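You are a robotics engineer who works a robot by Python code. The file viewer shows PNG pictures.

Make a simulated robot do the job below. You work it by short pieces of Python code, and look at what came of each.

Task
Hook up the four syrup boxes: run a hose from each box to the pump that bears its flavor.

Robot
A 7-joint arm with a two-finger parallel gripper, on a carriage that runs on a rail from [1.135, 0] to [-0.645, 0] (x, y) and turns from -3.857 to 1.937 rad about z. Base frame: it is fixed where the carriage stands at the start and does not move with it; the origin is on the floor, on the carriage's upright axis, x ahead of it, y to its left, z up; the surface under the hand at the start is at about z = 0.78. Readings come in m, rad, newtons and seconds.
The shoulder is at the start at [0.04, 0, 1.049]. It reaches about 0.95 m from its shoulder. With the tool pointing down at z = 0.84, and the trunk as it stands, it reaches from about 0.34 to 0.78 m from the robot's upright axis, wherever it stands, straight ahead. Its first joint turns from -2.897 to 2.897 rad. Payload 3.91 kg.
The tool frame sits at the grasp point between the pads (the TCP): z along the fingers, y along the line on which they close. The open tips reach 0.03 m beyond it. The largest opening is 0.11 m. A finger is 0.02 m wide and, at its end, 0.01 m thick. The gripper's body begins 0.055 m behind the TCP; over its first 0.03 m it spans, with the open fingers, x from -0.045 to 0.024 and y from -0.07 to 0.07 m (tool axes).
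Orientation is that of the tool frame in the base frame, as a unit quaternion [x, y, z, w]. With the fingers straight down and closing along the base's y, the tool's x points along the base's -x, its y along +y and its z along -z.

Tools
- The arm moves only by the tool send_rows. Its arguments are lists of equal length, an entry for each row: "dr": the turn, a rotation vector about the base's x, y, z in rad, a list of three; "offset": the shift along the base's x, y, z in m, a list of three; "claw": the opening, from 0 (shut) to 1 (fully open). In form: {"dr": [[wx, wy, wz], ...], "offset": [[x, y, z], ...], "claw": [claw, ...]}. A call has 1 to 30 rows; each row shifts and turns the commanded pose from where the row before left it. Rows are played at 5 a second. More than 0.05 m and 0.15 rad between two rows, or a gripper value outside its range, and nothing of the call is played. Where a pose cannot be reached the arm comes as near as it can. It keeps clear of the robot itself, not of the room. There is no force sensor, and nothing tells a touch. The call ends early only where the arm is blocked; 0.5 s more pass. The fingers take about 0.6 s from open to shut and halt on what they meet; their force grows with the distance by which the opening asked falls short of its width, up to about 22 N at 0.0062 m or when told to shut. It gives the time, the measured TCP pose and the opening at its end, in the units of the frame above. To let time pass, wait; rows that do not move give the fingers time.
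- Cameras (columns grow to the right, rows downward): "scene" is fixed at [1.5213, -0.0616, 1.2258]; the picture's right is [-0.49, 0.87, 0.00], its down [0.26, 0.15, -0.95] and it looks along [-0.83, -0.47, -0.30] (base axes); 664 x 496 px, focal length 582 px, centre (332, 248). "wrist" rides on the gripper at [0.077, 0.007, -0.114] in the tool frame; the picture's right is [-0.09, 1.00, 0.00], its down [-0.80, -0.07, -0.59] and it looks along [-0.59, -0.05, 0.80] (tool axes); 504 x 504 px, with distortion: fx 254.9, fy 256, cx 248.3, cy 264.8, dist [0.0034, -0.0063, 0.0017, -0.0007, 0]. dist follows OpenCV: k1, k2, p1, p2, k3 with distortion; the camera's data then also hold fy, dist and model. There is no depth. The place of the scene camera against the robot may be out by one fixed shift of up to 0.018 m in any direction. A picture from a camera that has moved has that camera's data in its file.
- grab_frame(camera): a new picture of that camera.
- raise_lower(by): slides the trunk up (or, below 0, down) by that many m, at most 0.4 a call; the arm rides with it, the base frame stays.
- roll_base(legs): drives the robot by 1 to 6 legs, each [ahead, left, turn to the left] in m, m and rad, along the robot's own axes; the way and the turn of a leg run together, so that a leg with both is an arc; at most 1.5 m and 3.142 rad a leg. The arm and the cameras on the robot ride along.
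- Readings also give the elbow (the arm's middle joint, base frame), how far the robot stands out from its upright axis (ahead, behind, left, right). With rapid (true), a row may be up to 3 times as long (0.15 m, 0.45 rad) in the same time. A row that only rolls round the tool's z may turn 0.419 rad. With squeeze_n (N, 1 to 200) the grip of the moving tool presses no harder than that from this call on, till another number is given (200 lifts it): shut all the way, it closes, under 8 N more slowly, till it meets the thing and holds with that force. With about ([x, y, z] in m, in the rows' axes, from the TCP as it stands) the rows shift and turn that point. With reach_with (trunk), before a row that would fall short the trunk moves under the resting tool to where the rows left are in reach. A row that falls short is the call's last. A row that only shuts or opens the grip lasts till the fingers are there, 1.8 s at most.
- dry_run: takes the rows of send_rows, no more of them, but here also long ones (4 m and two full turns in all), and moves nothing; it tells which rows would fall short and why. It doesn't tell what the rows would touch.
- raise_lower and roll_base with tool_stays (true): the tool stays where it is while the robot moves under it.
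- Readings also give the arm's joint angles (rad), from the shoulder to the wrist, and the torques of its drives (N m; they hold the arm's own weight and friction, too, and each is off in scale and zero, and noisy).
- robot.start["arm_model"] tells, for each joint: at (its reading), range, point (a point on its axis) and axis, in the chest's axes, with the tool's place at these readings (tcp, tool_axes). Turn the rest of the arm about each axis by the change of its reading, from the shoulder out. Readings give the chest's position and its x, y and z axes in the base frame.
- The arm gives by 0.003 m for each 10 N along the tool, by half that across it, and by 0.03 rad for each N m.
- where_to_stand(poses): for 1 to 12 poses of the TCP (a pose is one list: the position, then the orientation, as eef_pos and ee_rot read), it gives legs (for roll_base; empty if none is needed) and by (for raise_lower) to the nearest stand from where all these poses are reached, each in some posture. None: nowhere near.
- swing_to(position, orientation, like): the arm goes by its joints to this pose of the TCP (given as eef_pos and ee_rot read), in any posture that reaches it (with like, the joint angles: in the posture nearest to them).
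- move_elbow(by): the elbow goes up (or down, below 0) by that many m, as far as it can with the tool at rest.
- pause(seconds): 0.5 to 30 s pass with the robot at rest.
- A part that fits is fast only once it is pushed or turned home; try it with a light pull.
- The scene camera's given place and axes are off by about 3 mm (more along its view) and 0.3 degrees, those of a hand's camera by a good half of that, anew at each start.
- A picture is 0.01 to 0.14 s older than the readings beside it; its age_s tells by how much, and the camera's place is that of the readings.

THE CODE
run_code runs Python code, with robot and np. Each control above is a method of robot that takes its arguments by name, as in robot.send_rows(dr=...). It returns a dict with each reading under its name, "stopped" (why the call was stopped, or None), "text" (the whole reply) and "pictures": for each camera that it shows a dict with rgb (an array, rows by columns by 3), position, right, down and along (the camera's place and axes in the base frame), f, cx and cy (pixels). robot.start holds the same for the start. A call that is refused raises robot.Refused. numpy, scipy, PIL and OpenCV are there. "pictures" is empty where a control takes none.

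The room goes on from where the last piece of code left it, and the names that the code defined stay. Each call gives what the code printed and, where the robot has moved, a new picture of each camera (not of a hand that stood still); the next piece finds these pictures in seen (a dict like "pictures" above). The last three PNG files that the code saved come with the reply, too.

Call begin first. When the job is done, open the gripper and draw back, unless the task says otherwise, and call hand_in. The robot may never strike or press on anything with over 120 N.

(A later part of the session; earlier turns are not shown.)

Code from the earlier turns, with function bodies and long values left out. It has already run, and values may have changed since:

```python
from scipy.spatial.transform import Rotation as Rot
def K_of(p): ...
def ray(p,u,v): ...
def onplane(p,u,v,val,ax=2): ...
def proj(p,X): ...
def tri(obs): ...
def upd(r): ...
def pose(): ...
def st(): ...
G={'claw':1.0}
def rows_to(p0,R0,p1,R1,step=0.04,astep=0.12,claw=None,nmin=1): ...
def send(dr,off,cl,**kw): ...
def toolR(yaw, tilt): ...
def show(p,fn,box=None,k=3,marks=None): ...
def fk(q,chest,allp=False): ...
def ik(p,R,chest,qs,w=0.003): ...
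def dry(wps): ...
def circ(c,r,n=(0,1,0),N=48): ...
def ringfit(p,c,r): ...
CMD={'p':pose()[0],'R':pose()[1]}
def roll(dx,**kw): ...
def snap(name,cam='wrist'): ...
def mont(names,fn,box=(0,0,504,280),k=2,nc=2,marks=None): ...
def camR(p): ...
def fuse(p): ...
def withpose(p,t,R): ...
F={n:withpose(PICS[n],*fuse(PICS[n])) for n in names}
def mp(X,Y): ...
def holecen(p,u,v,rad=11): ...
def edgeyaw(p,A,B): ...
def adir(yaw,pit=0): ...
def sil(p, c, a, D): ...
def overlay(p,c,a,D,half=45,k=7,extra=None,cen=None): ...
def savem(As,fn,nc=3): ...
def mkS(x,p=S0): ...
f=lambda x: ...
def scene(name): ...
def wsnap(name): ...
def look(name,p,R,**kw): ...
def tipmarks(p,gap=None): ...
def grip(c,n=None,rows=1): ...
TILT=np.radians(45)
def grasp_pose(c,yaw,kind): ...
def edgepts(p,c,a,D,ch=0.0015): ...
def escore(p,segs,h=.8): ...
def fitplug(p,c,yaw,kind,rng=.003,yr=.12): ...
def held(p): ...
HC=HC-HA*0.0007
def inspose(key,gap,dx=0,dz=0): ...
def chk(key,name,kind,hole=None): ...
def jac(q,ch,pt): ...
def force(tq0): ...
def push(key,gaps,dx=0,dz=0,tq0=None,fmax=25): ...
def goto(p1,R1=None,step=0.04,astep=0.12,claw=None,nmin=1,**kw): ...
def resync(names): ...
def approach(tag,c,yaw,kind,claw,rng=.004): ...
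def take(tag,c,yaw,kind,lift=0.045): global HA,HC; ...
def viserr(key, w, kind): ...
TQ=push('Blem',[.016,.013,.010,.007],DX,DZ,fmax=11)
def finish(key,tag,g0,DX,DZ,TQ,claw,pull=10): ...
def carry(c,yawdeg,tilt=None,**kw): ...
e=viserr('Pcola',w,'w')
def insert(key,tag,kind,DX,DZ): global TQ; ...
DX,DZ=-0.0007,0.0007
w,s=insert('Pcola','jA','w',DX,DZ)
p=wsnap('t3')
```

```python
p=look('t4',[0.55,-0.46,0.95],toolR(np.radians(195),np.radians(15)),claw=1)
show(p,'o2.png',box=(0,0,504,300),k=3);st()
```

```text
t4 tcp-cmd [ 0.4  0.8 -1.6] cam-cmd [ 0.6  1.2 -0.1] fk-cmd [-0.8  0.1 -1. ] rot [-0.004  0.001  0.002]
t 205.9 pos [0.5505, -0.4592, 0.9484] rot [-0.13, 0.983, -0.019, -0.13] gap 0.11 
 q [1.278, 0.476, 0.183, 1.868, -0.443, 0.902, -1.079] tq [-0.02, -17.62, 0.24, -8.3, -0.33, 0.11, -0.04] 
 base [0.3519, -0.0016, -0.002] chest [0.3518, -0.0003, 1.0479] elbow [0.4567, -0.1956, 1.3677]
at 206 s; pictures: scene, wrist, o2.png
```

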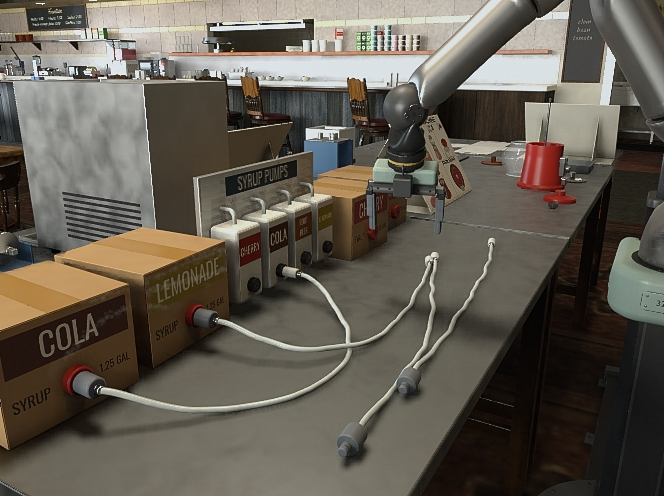

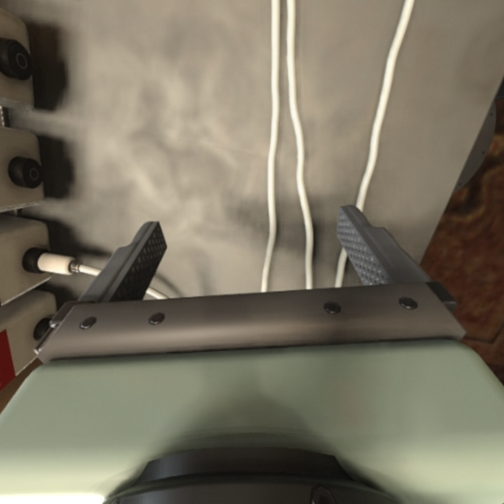

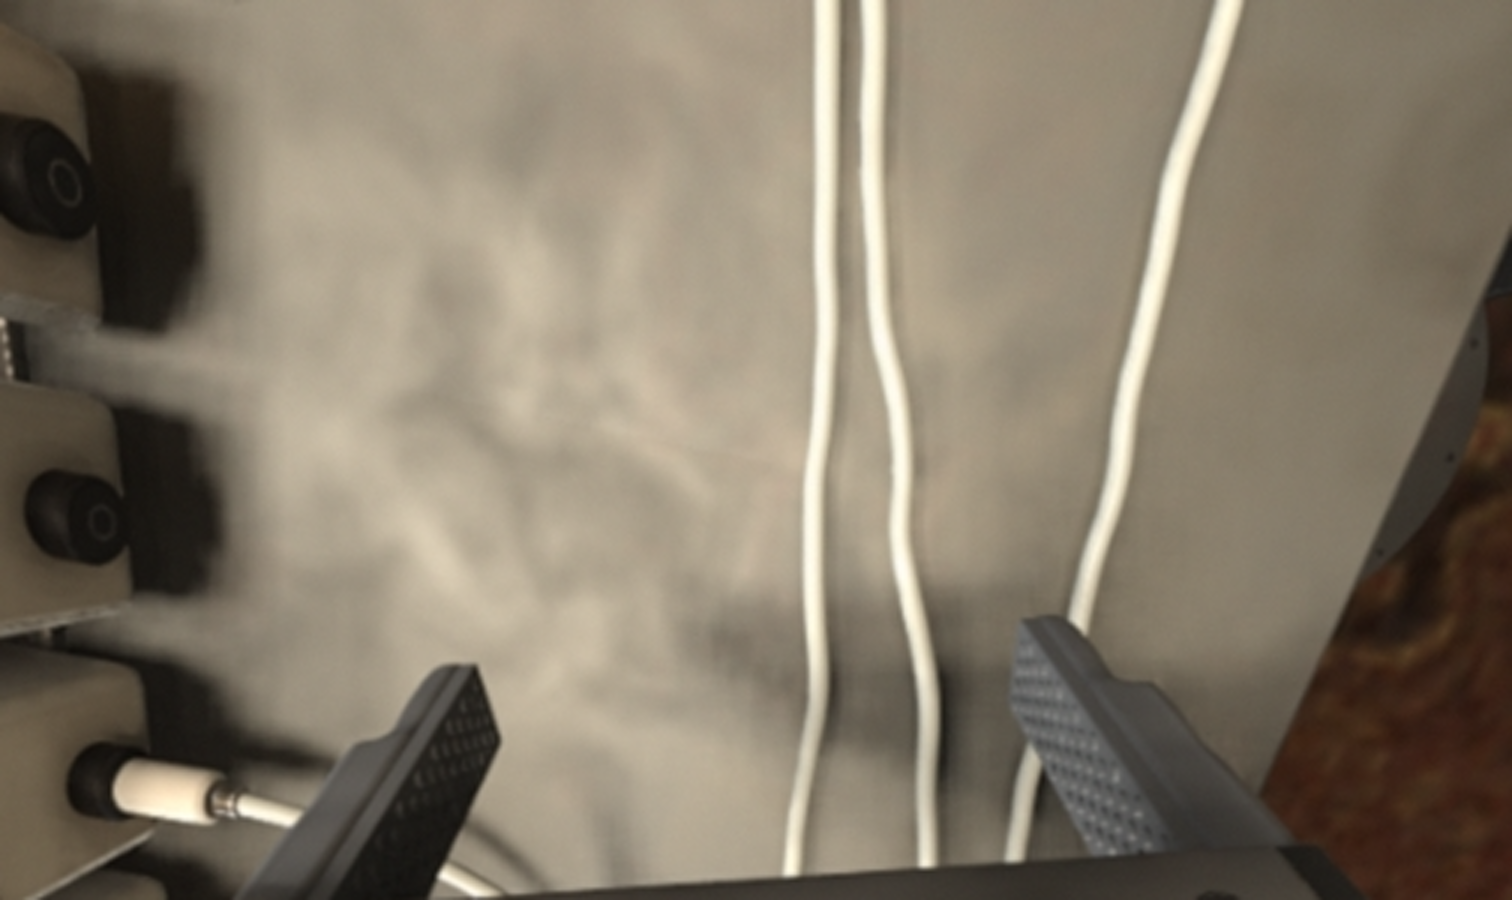

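```python
p=F['t4'];X=onplane(p,813/3-.33,500/3-.33,.784);X0=onplane(p,815/3-.33,460/3-.33,.784);X1=onplane(p,812/3-.33,560/3-.33,.784);d=X0-X1;yh=np.arctan2(d[1],d[0])%(2*np.pi)
print(X,np.degrees(yh),np.linalg.norm(onplane(p,900/3,500/3,.784)-X))
Rh=toolR(yh,0)
p=look('h3',[X[0],X[1],0.835],Rh,claw=0.16,step=.03)
t,R=p['T'];print(proj(p,[t[0],t[1],.784]))
show(p,'o.png',box=(170,140,330,300),k=5,marks=proj(p,[[t[0],t[1],.784]]));
```

```text
[ 0.5035 -0.4481  0.784 ] 190.1202723979947 0.03168717246894325
h3 tcp-cmd [-0.1  0.2 -0.1] cam-cmd [ 1.9  1.  -0.3] fk-cmd [ 0.  -0.5 -0.9] rot [-0.004 -0.    -0.002]
[249.0473 214.5222]
at 208 s; pictures: scene, wrist, o.png
```

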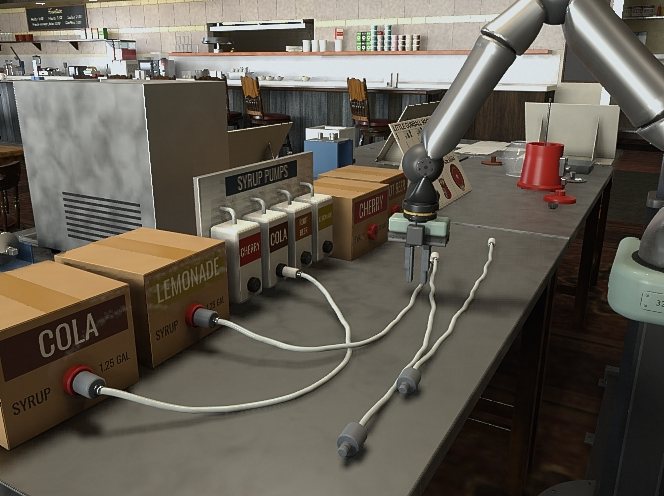

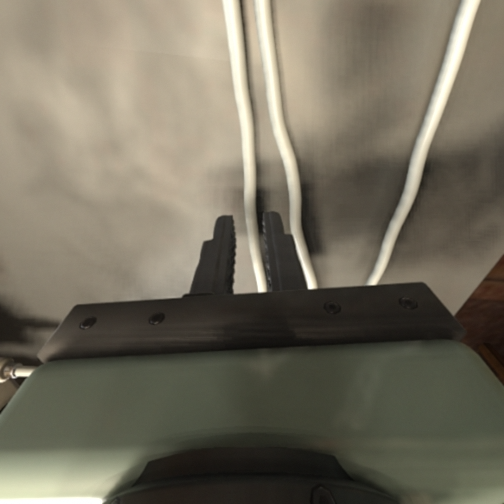

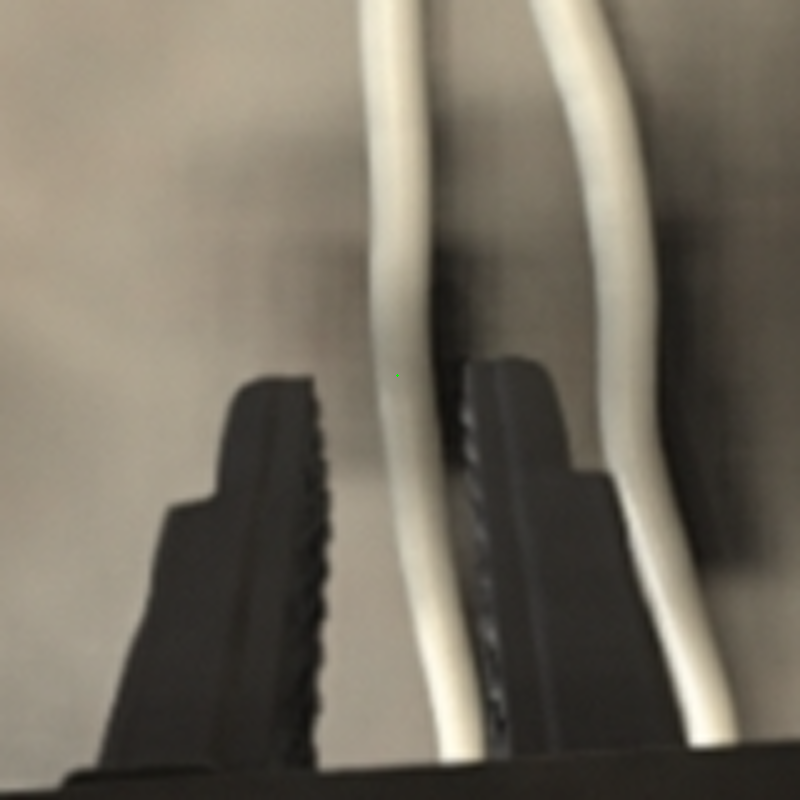

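```python
goto([X[0],X[1]+.0005,0.812],step=.006);print(pose()[0])
grip(0,8)
goto([X[0],X[1]-.005,0.835],step=.01)
goto([X[0]+.035,X[1]-.075,0.835],toolR(np.radians(192),0),step=.01)
goto([X[0]+.035,X[1]-.075,0.814],step=.007)
grip(0.2)
goto(CMD['p']+[0,0,.05],step=.02)
p=look('t5',[0.42,-0.52,0.90],toolR(np.radians(187),np.radians(40)),claw=.3)
show(p,'o2.png',box=(0,0,504,300),k=3);
```

```text
[ 0.5031 -0.4475  0.811 ]
gap 0.0065
gap 0.0218
t5 tcp-cmd [ 1.   1.  -0.9] cam-cmd [0.6 1.  0.4] fk-cmd [-0.6  0.8 -0.4] rot [-0.003  0.003 -0.002]
at 219 s; pictures: scene, wrist, o2.png
```

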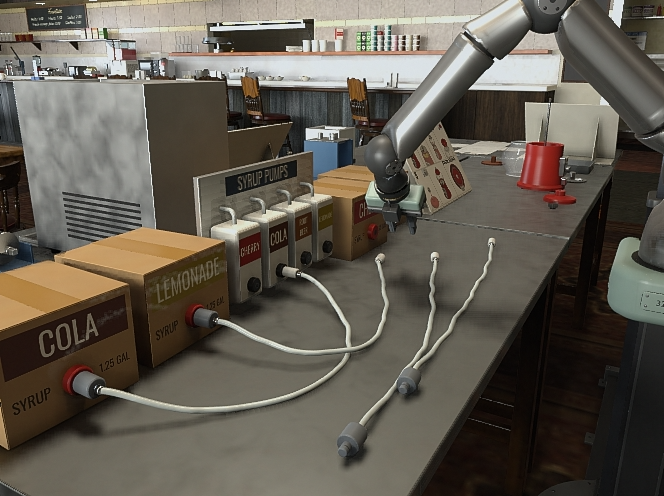

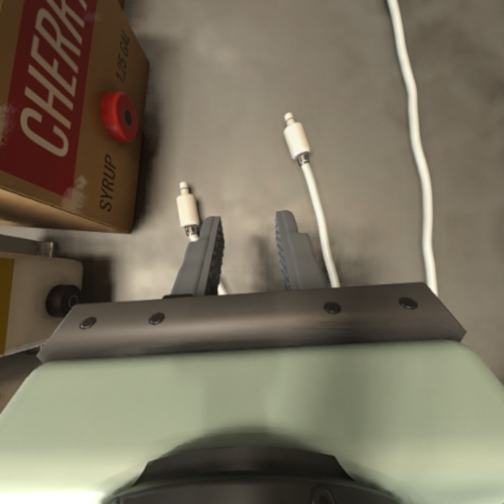

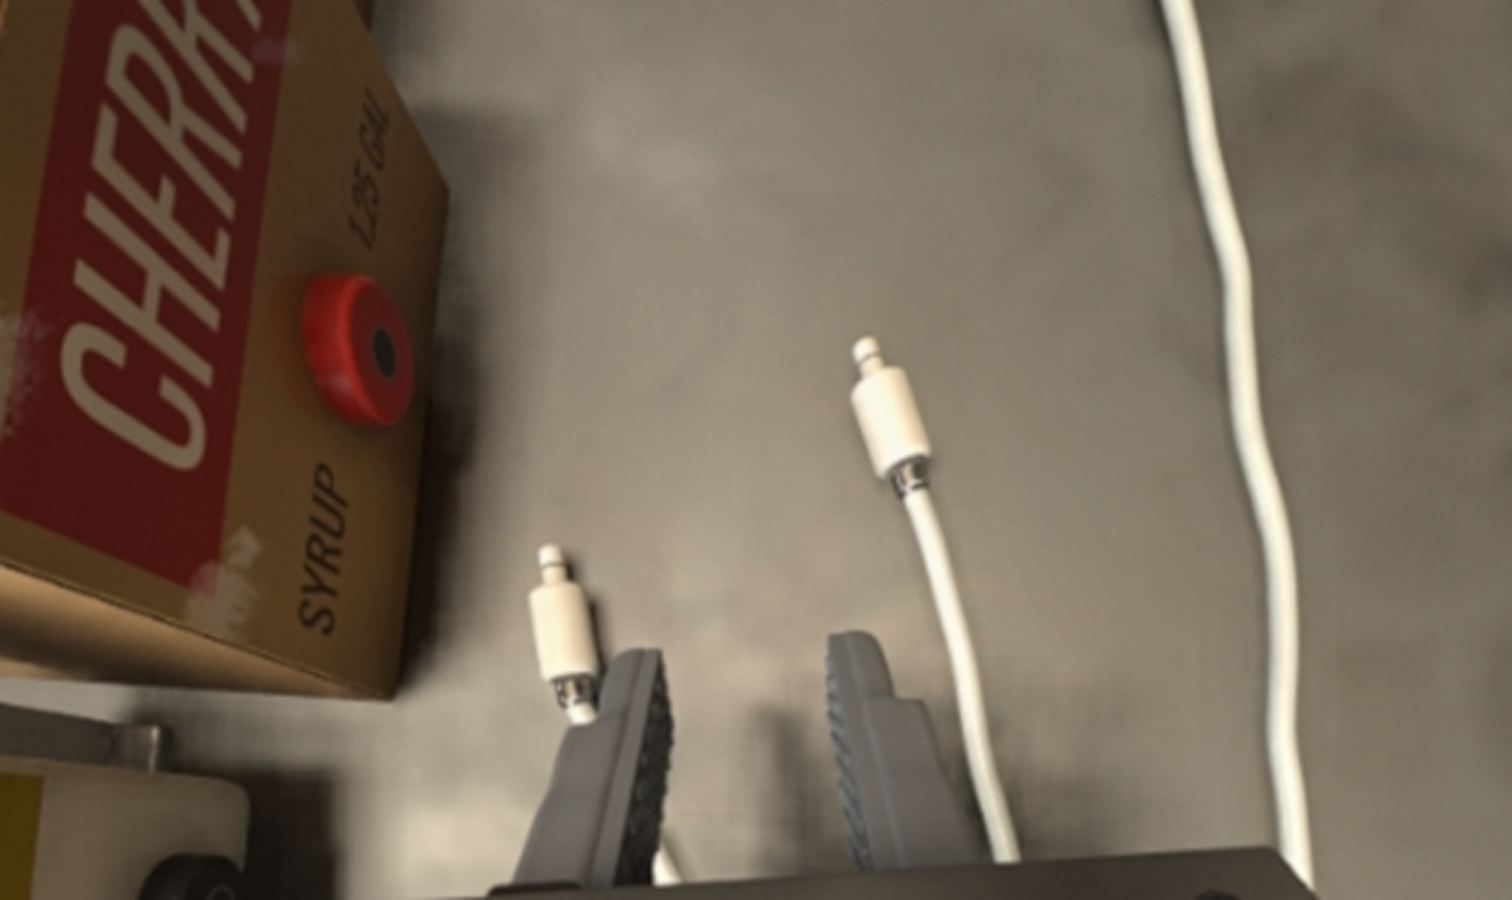

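```python
def plug_from_px(p,tip,rear,kind,k=3):
    Z=.7895 if kind=='w' else .794
    t=onplane(p,tip[0]/k-.33,tip[1]/k-.33,Z);r=onplane(p,rear[0]/k-.33,rear[1]/k-.33,Z);d=t-r;yaw=np.arctan2(d[1],d[0])
    c=t-adir(yaw)*.016
    return fitplug(p,c,yaw,kind,rng=.003,yr=.12)
OB=[('cola',1.02,1.21,-.667,.93),('lem',.794,.984,-.678,.93),('cherry',.203,.393,-.648,.93),('rb',-.01,.18,-.684,.93),('pumps',.425,.765,-.671,.95)]
def clear(p,R):
    pts=np.array([p+R.apply([x,y,z]) for x in np.linspace(-.05,.03,5) for y in np.linspace(-.072,.072,9) for z in(-.055,-.085,-.12)]+[p+R.apply([x,y,z]) for x in(.06,.1) for y in(-.02,.035) for z in(-.1,-.14)])
    out={}
    for n,x0,x1,y,z in OB:
        d=np.stack([np.maximum(0,np.maximum(x0-pts[:,0],pts[:,0]-x1)),np.maximum(0,pts[:,1]-y),np.maximum(0,pts[:,2]-z)],1);m=np.linalg.norm(d,axis=1).min()
        if m<.1: out[n]=round(m,3)
    print('clearance',out);return min(list(out.values())+[1])
c,yaw=plug_from_px(F['t5'],(549,545),(578,700),'w')
if clear(*grasp_pose(c,yaw,'w'))>.015:
    c,yaw=approach('wB',c,yaw,'w',0.27,rng=.003)
```

```text
fit [ 0.3539 -0.5935  0.7895] -166.6 moved [-0.4  0.6 -0.6]
clearance {'cherry': np.float64(0.027), 'pumps': np.float64(0.02)}
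wB0 tcp-cmd [-0.4 -1.5 -1.1] cam-cmd [ 1.  -0.2 -0.9] fk-cmd [-1.  -0.7 -0.4] rot [-0.001 -0.002  0.004]
fit [ 0.3535 -0.5947  0.7895] -168.7 moved [ 0.6  1.1 -1.2]
wB1 tcp-cmd [ 1.1  1.1 -1.3] cam-cmd [ 1.8  0.2 -0.6] fk-cmd [-0.3  0.6 -0.9] rot [-0.001  0.001  0.005]
fit [ 0.3546 -0.5937  0.7895] -167.1 moved [-1.3 -0.8  1. ]
resync mm [ 0.4 -0.  -0.8]
t 221.7 pos [0.388, -0.5869, 0.8388] rot [-0.093, 0.919, -0.039, -0.381] gap 0.0299 
 q [1.204, 0.932, -0.183, 1.566, -0.855, 0.909, -0.887] tq [-0.06, -23.66, -1.76, -7.09, -0.65, 0.47, -0.05] 
 base [0.3519, -0.0016, -0.002] chest [0.3518, -0.0003, 1.0478] elbow [0.5031, -0.3076, 1.2451]
at 222 s; pictures: scene, wrist, o.png
```

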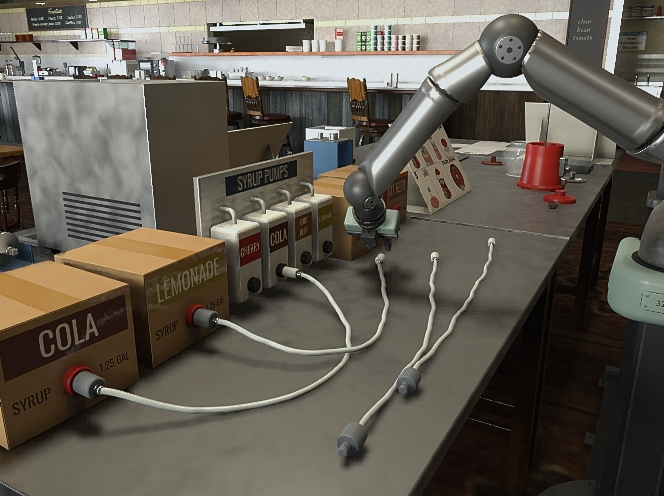

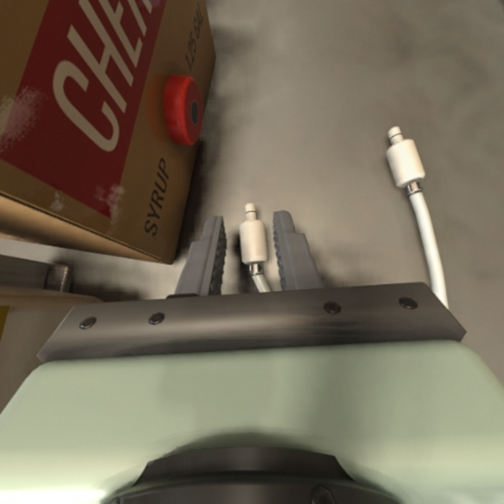

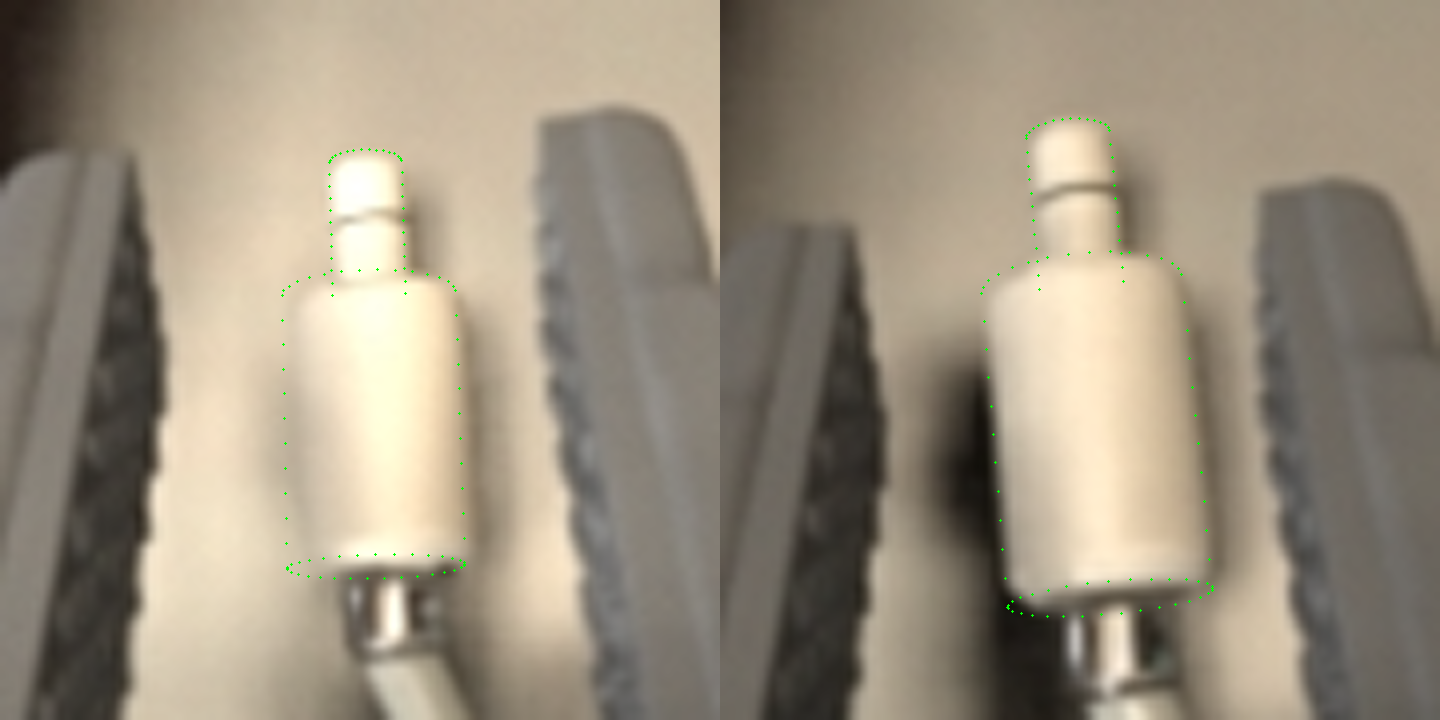

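```python
take('wB',c,yaw,'w')
carry([0.42,-0.56,0.84],220)
roll(-0.17,tool_stays=True);print(pose()[0]-CMD['p'])
carry([0.46,-0.575,0.838],270)
w=look('jB00',*inspose('Plem',0.05),step=.01);print(viserr('Plem',w,'w'))
resync(['jB00'])
goto(*inspose('Plem',0.032),step=.005)
w,s=chk('Plem','jB0','w');e=viserr('Plem',w,'w');print(e);st()
```

```text
wB2 tcp-cmd [-0.5 -0.7 -0.3] cam-cmd [ 1.  -0.6  0.3] fk-cmd [-0.3 -0.2 -0.7] rot [-0.001 -0.001 -0.002]
gap 0.0177
wB3 tcp-cmd [-0.6 -0.6 -0.3] cam-cmd [ 0.8 -0.3  0.2] fk-cmd [-0.2 -0.4 -0.5] rot [ 0.001 -0.     0.006]
fit [ 0.3544 -0.5944  0.7895] -165.3 moved [0.4 0.7 1. ]
HC [0.0095 0.0001 0.0383] [0.7073 0.     0.7065]
wB4 tcp-cmd [ 1.   0.6 -0.2] cam-cmd [1.9 1.5 0.4] fk-cmd [-0.7  0.2 -0.6] rot [ 0.002 -0.002  0.008]
[ 0.002  -0.0008  0.    ]
jB00 tcp-cmd [2.1 1.  0.6] cam-cmd [ 2.  -0.3  1.2] fk-cmd [ 0.7 -1.  -1.5] rot [-0.003 -0.005 -0.001]
hole px [244.7 139.4] pred [245.4 138.8] hole seen along/left mm -0.4 0.5
(np.float64(0.0011135627104610379), np.float64(0.0003355401237361555), np.float64(0.04946413942835204))
resync mm [ 1.6 -0.1  0.2]
jB0 tcp-cmd [-0.3  0.2  0.2] cam-cmd [-0.1 -0.1  0.1] fk-cmd [-1.  -1.8 -0.6] rot [-0.003 -0.005 -0.001]
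face gap mm 31.4 tip left/up mm -0.4 0.2 axis err [-0.1  0.2] tq [-0.04, -22.28, -1.54, -7.37, -0.21, 0.7, -0.05]
hole px [244.7 165. ] pred [244.1 164.3] hole seen along/left mm -0.5 -0.4
(np.float64(-5.94236384072179e-05), np.float64(0.00015204526622547565), np.float64(0.030843223321915025))
t 238.4 pos [0.4596, -0.6055, 0.8509] rot [-0.652, 0.654, -0.273, -0.27] gap 0.0178 
 q [0.937, 0.817, -0.208, 1.794, -2.164, 0.274, -0.492] tq [-0.04, -22.28, -1.54, -7.37, -0.21, 0.7, -0.05] 
 base [0.1826, 0.0016, 0.002] chest [0.1819, -0.001, 1.0472] elbow [0.394, -0.2492, 1.2822]
at 238 s; pictures: scene, wrist, o1.png, o.png
```

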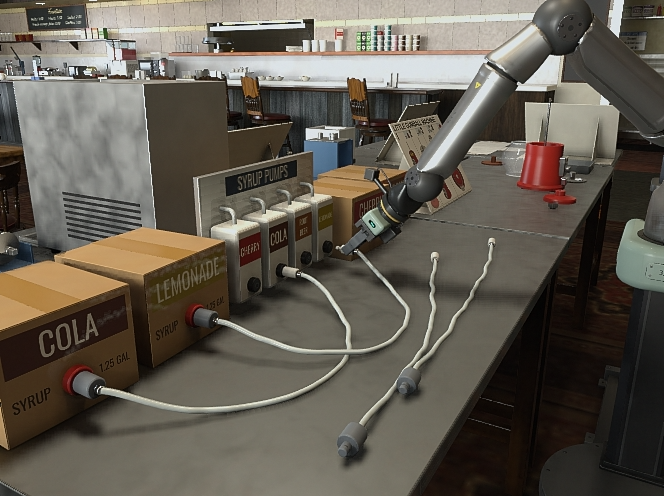

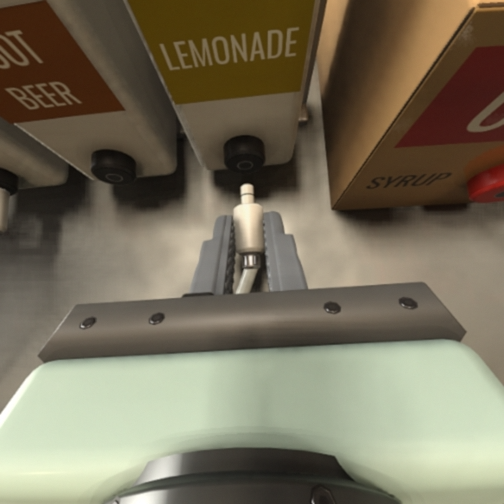

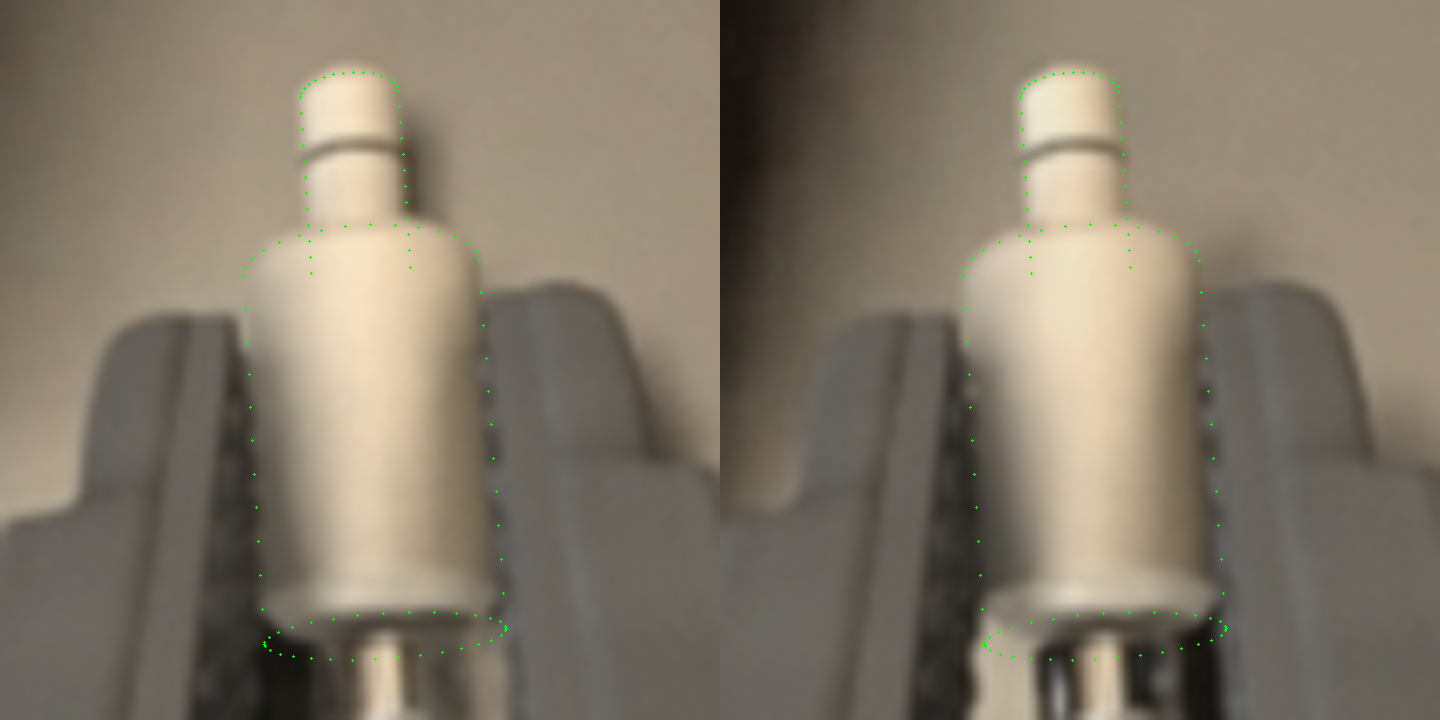

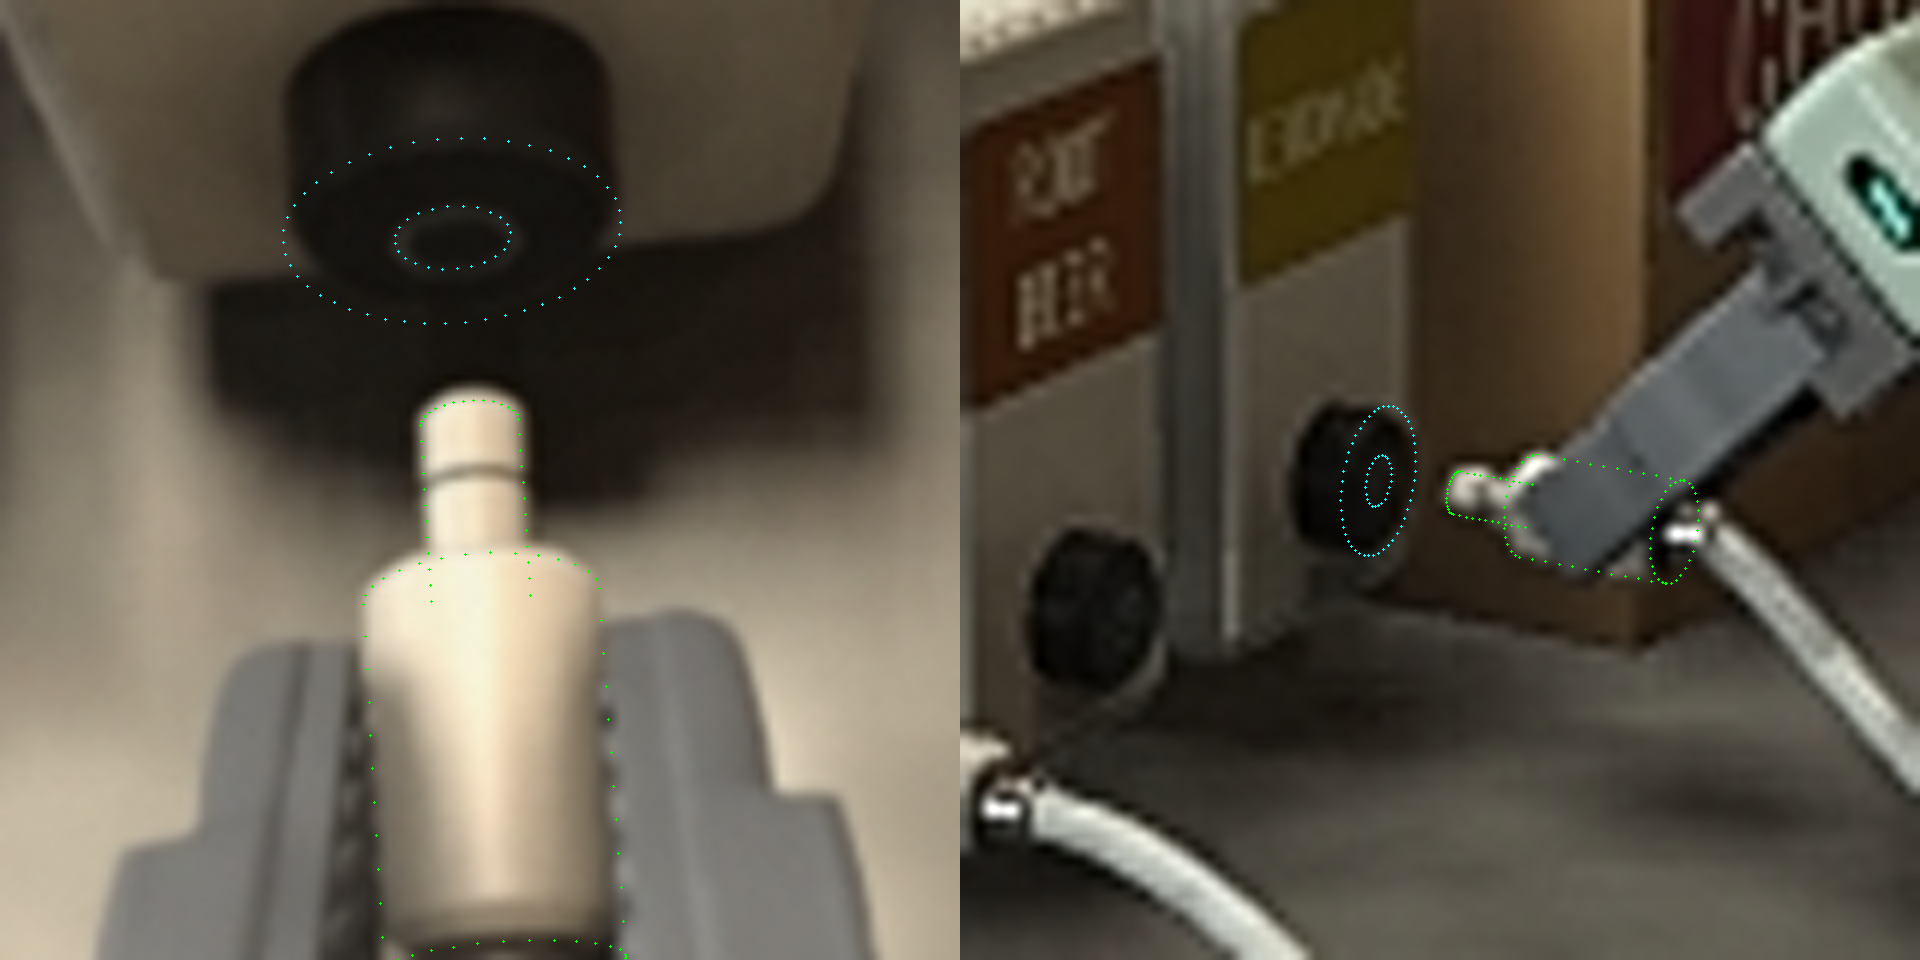

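```python
DX,DZ=0.0,-0.0008
clear(*inspose('Plem',0))
w,s=insert('Plem','jB','w',DX,DZ)
```

```text
clearance {'cherry': np.float64(0.028), 'pumps': np.float64(0.051)}
cmd 16.0 meas 15.8 left 0.3 up -0.4  F along 0.8 left 0.4 up -0.6 0.0178
cmd 13.0 meas 13.0 left 0.6 up -0.7  F along 1.9 left -1.7 up -0.8 0.0178
cmd 10.0 meas 10.6 left -0.5 up -0.9  F along 5.4 left -1.0 up -2.1 0.0178
cmd 7.0 meas 7.6 left 0.9 up -0.4  F along 5.3 left -1.4 up -2.0 0.0178
cmd 4.0 meas 6.6 left -0.3 up -0.2  F along 8.1 left -0.9 up -1.1 0.0178
cmd 2.0 meas 6.2 left 0.9 up -0.7  F along 13.6 left -0.1 up -3.1 0.0178
cmd 0.0 meas 4.3 left 0.2 up -0.3  F along 16.4 left -0.4 up -4.0 0.0178
cmd -2.0 meas 1.8 left -0.6 up -1.1  F along 12.4 left -1.0 up -3.2 0.0178
cmd -3.0 meas 0.2 left 0.2 up -0.6  F along 13.0 left -1.6 up -3.0 0.0178
cmd -4.0 meas 0.3 left 0.2 up -0.6  F along 17.3 left -0.2 up -4.8 0.0178
cmd -5.0 meas 1.4 left 0.1 up -0.7  F along 19.9 left 0.7 up -7.0 0.0178
cmd -6.0 meas 1.2 left -0.6 up -0.5  F along 24.9 left 1.0 up -6.5 0.0178
jB3 tcp-cmd [0.1 6.6 1. ] cam-cmd [-0.3  6.9  0.6] fk-cmd [-0.7  7.6 -0.6] rot [ 0.008 -0.006  0.001]
face gap mm 1.3 tip left/up mm -0.0 -0.8 axis err [ 0.1 -0.5] tq [6.46, -24.23, -5.72, -14.46, -0.33, 2.66, -0.06]
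at 248 s; pictures: scene, wrist, o.png
```

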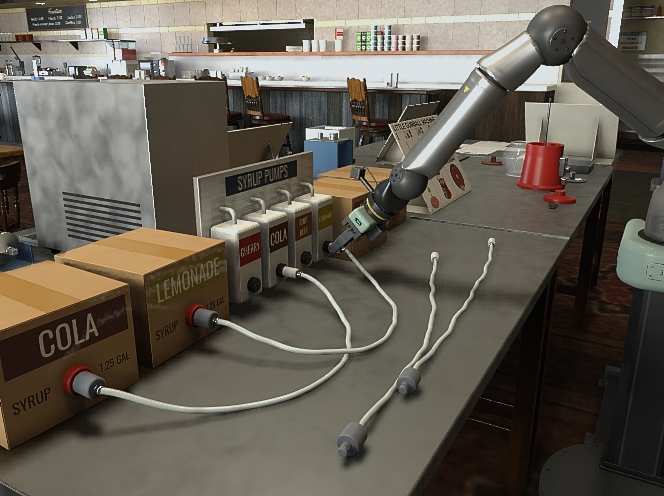

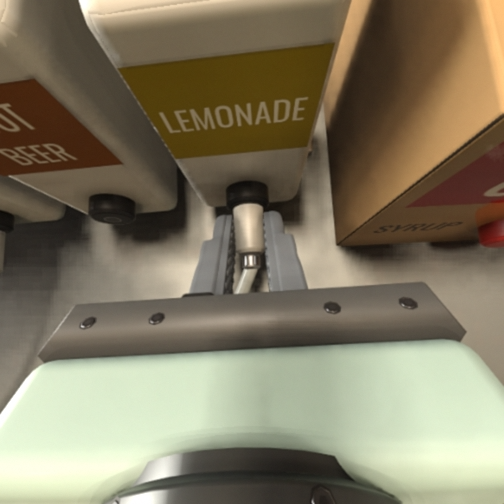

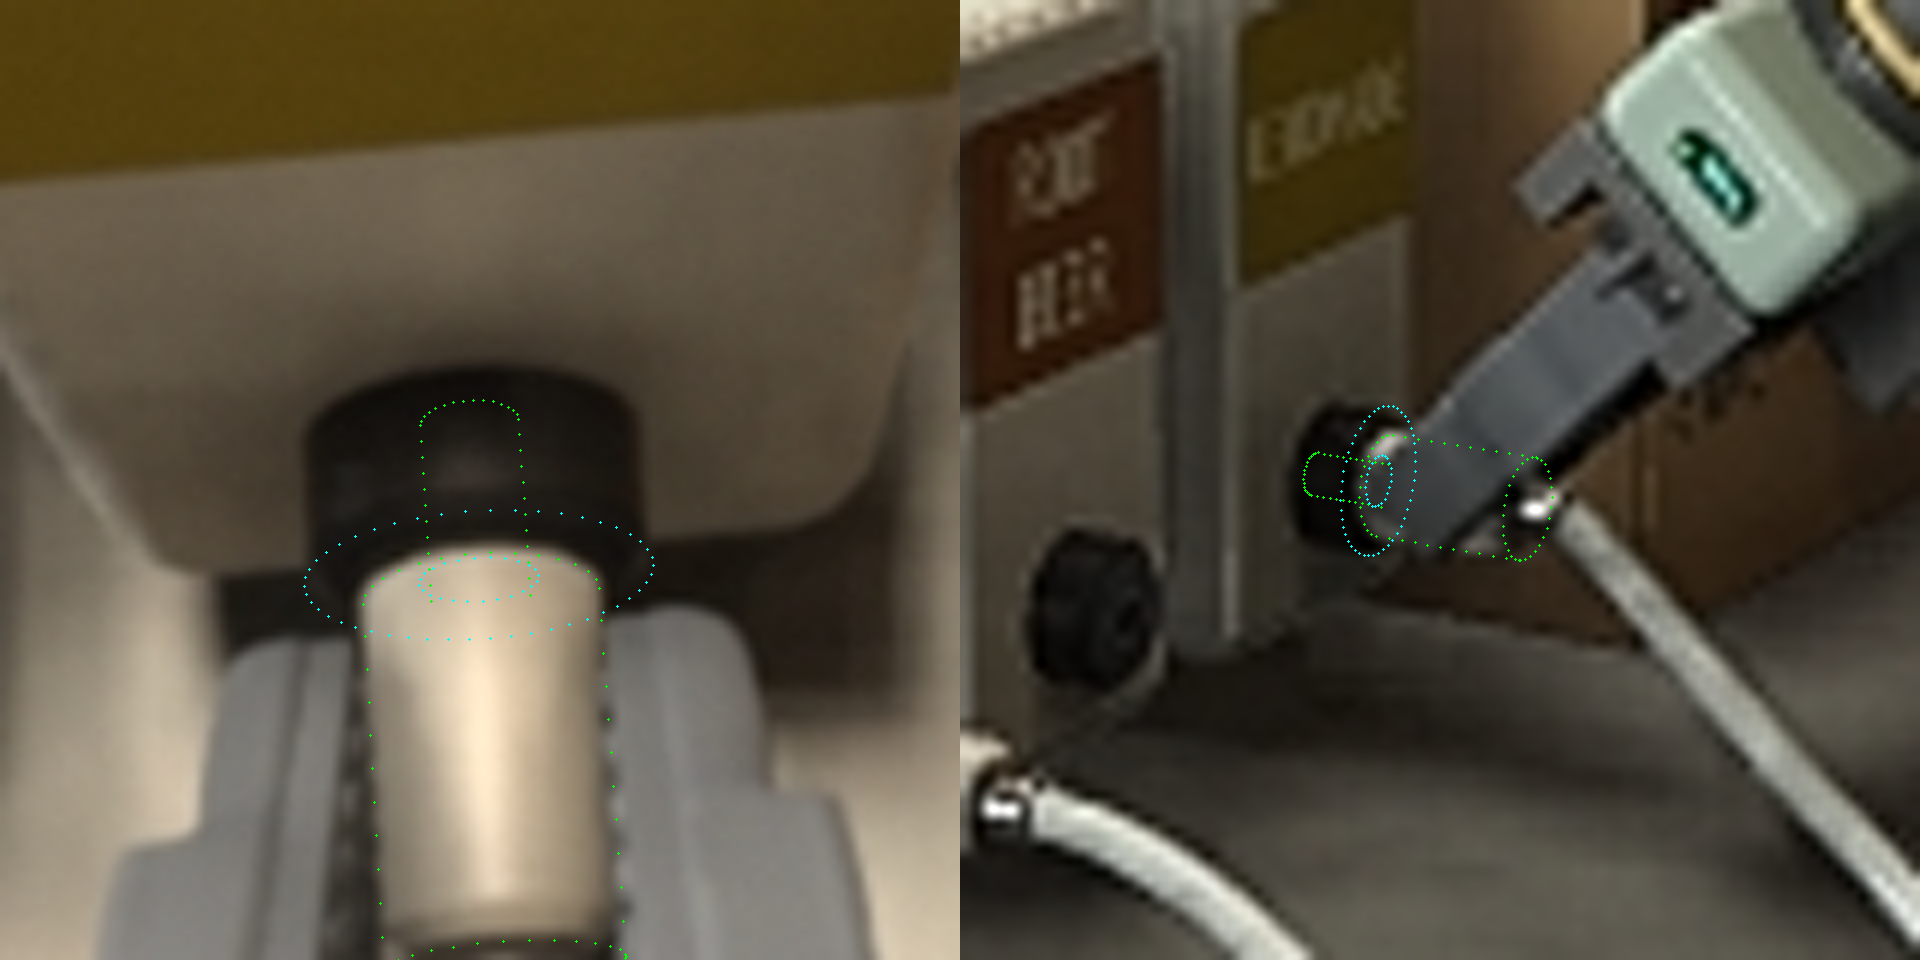

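```python
finish('Plem','jB',G['g'],DX,DZ,TQ,0.28)
goto(CMD['p']+[0,0.06,0.08])
goto([0.42,-0.45,0.97],toolR(np.radians(185),np.radians(25)),claw=1);upd(robot.pause(seconds=.5))
p=wsnap('t6');show(p,'o2.png',box=(0,0,504,300),k=3);st()
```

```text
jB4 tcp-cmd [0.1 6.6 1. ] cam-cmd [-0.3  6.9  0.6] fk-cmd [-0.7  7.6 -0.6] rot [ 0.008 -0.006  0.001]
cmd -3.0 meas 1.2 left -0.1 up -0.2  F along 15.3 left 0.6 up -3.8 0.0177
cmd 0.0 meas 0.6 left -1.1 up -1.0  F along 3.1 left -3.0 up -0.4 0.0177
cmd 1.5 meas 0.9 left -0.6 up -0.7  F along -0.1 left -3.1 up 0.6 0.0177
cmd 3.0 meas 0.6 left -0.8 up -0.4  F along -6.7 left -3.8 up 2.9 0.0177
cmd 4.5 meas 0.7 left -0.4 up 0.1  F along -9.3 left -4.4 up 3.4 0.0177
jB5 tcp-cmd [ 0.  -3.5  0.4] cam-cmd [-0.8 -1.7  0.6] fk-cmd [-1.5 -3.8  0.6] rot [-0.005 -0.005  0.003]
cmd -2.5 meas 1.3 left -0.7 up -0.8  F along 13.6 left -0.7 up -4.4 0.0177
gap 0.0306
jB6 tcp-cmd [-1.2  0.9  0.8] cam-cmd [-1.2  0.7  0.8] fk-cmd [-1.7 -0.2 -1. ] rot [0.002 0.002 0.004]
t6 tcp-cmd [-0.1  0.   2. ] cam-cmd [0.3 0.5 3.2] fk-cmd [-0.3 -0.6  1.3] rot [-0.     0.006 -0.003]
t 258.6 pos [0.4199, -0.4499, 0.9721] rot [-0.041, 0.975, -0.009, -0.219] gap 0.1095 
 q [0.853, 0.538, -0.194, 1.728, -0.332, 1.108, -0.93] tq [-0.27, -18.6, -1.05, -8.47, -0.58, 0.23, -0.08] 
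 base [0.1826, 0.0016, 0.002] chest [0.1822, 0.0005, 1.0474] elbow [0.366, -0.1755, 1.3564]
at 259 s; pictures: scene, wrist, o.png, o2.png
```

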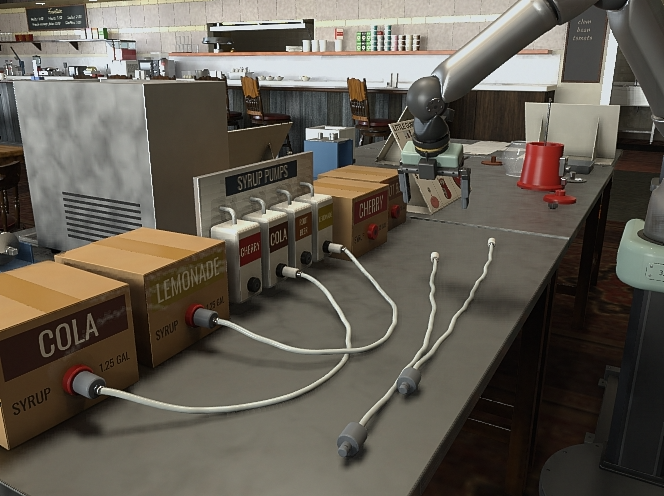

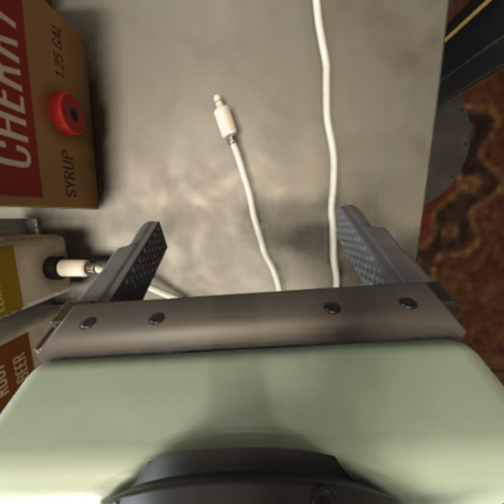

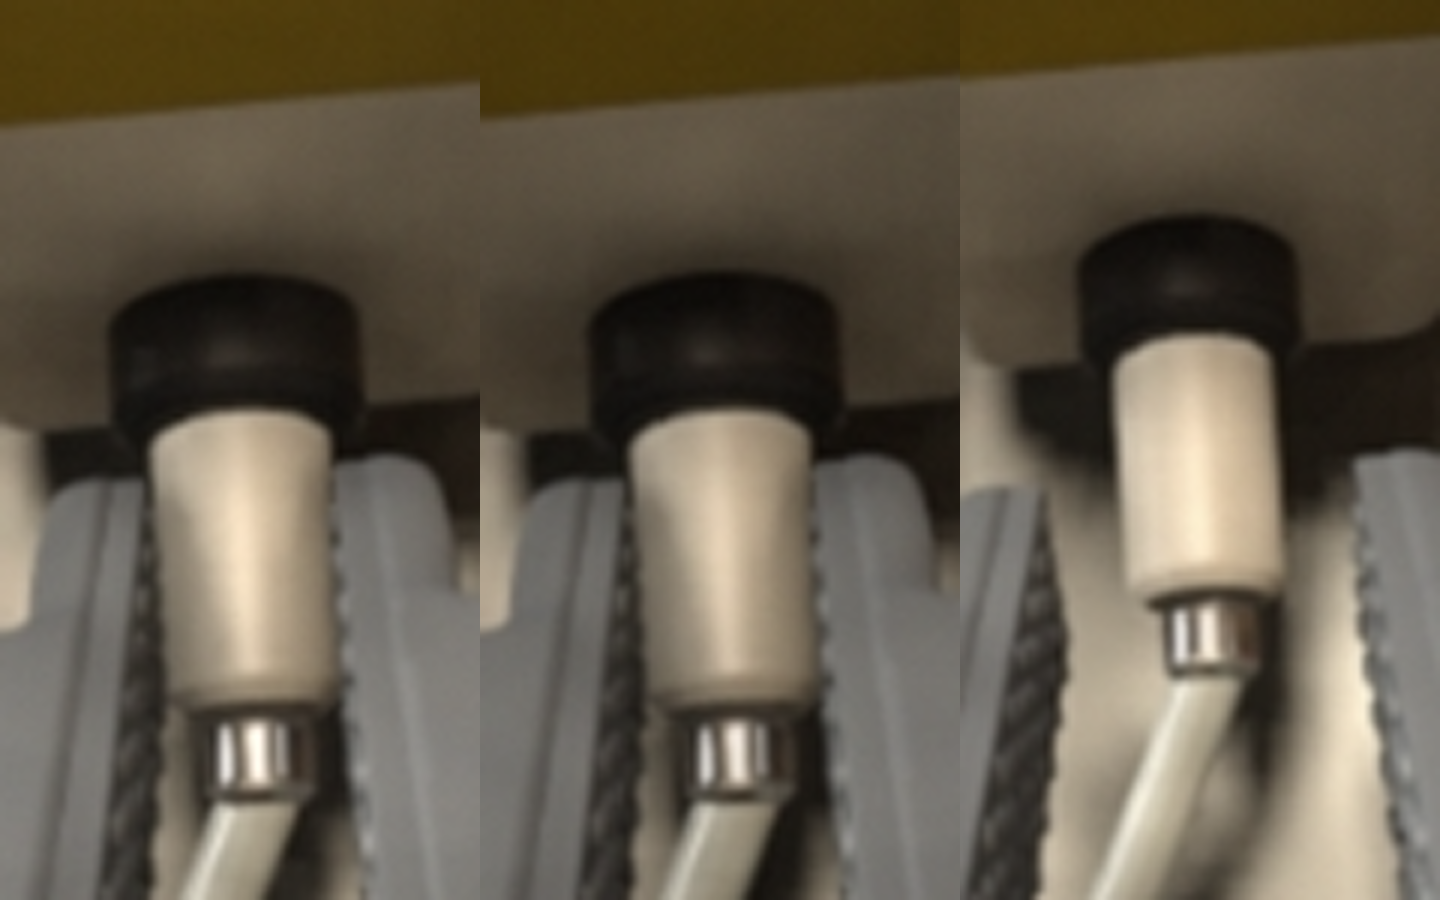

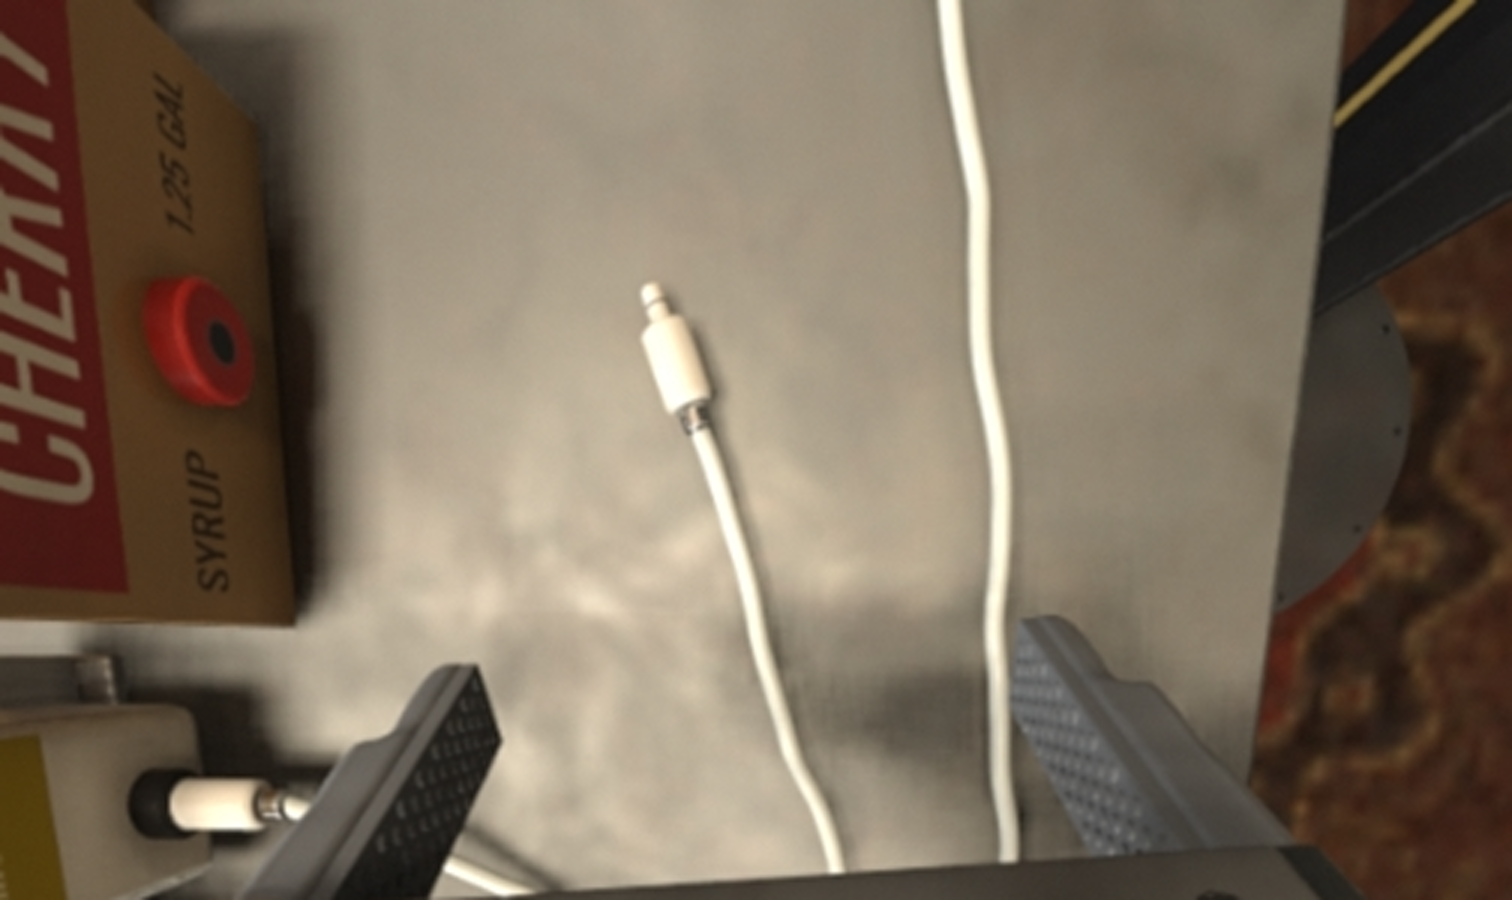

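```python
c,yaw=plug_from_px(F['t6'],(651,283),(696,425),'w')
if clear(*grasp_pose(c,yaw,'w'))>.015:
    c,yaw=approach('wD',c,yaw,'w',0.28,rng=.003)
```

```text
fit [ 0.2804 -0.49    0.7895] -159.9 moved [-0.1  1.1  1. ]
clearance {}
wD0 tcp-cmd [-1.3 -0.4  1.5] cam-cmd [-0.7  0.8  0.5] fk-cmd [-1.6  0.7  0.9] rot [ 0.003 -0.003  0.003]
fit [ 0.2804 -0.4907  0.7895] -159.6 moved [0.3 0.7 0.2]
wD1 tcp-cmd [-0.8  1.2  0.9] cam-cmd [0.5 1.1 1.5] fk-cmd [-0.7  1.1  0.2] rot [-0.004  0.002 -0.002]
fit [ 0.2809 -0.49    0.7895] -159.8 moved [-0.8 -0.5 -0.1]
resync mm [-0.8  0.8  1. ]
t 262.1 pos [0.3115, -0.4776, 0.841] rot [-0.162, 0.909, -0.069, -0.378] gap 0.0304 
 q [0.773, 0.82, -0.391, 1.916, -0.778, 0.745, -0.756] tq [-0.09, -20.19, -2.67, -5.23, -0.51, 0.55, -0.06] 
 base [0.1826, 0.0016, 0.002] chest [0.1822, 0.0005, 1.0474] elbow [0.427, -0.221, 1.2826]
at 262 s; pictures: scene, wrist, o.png
```

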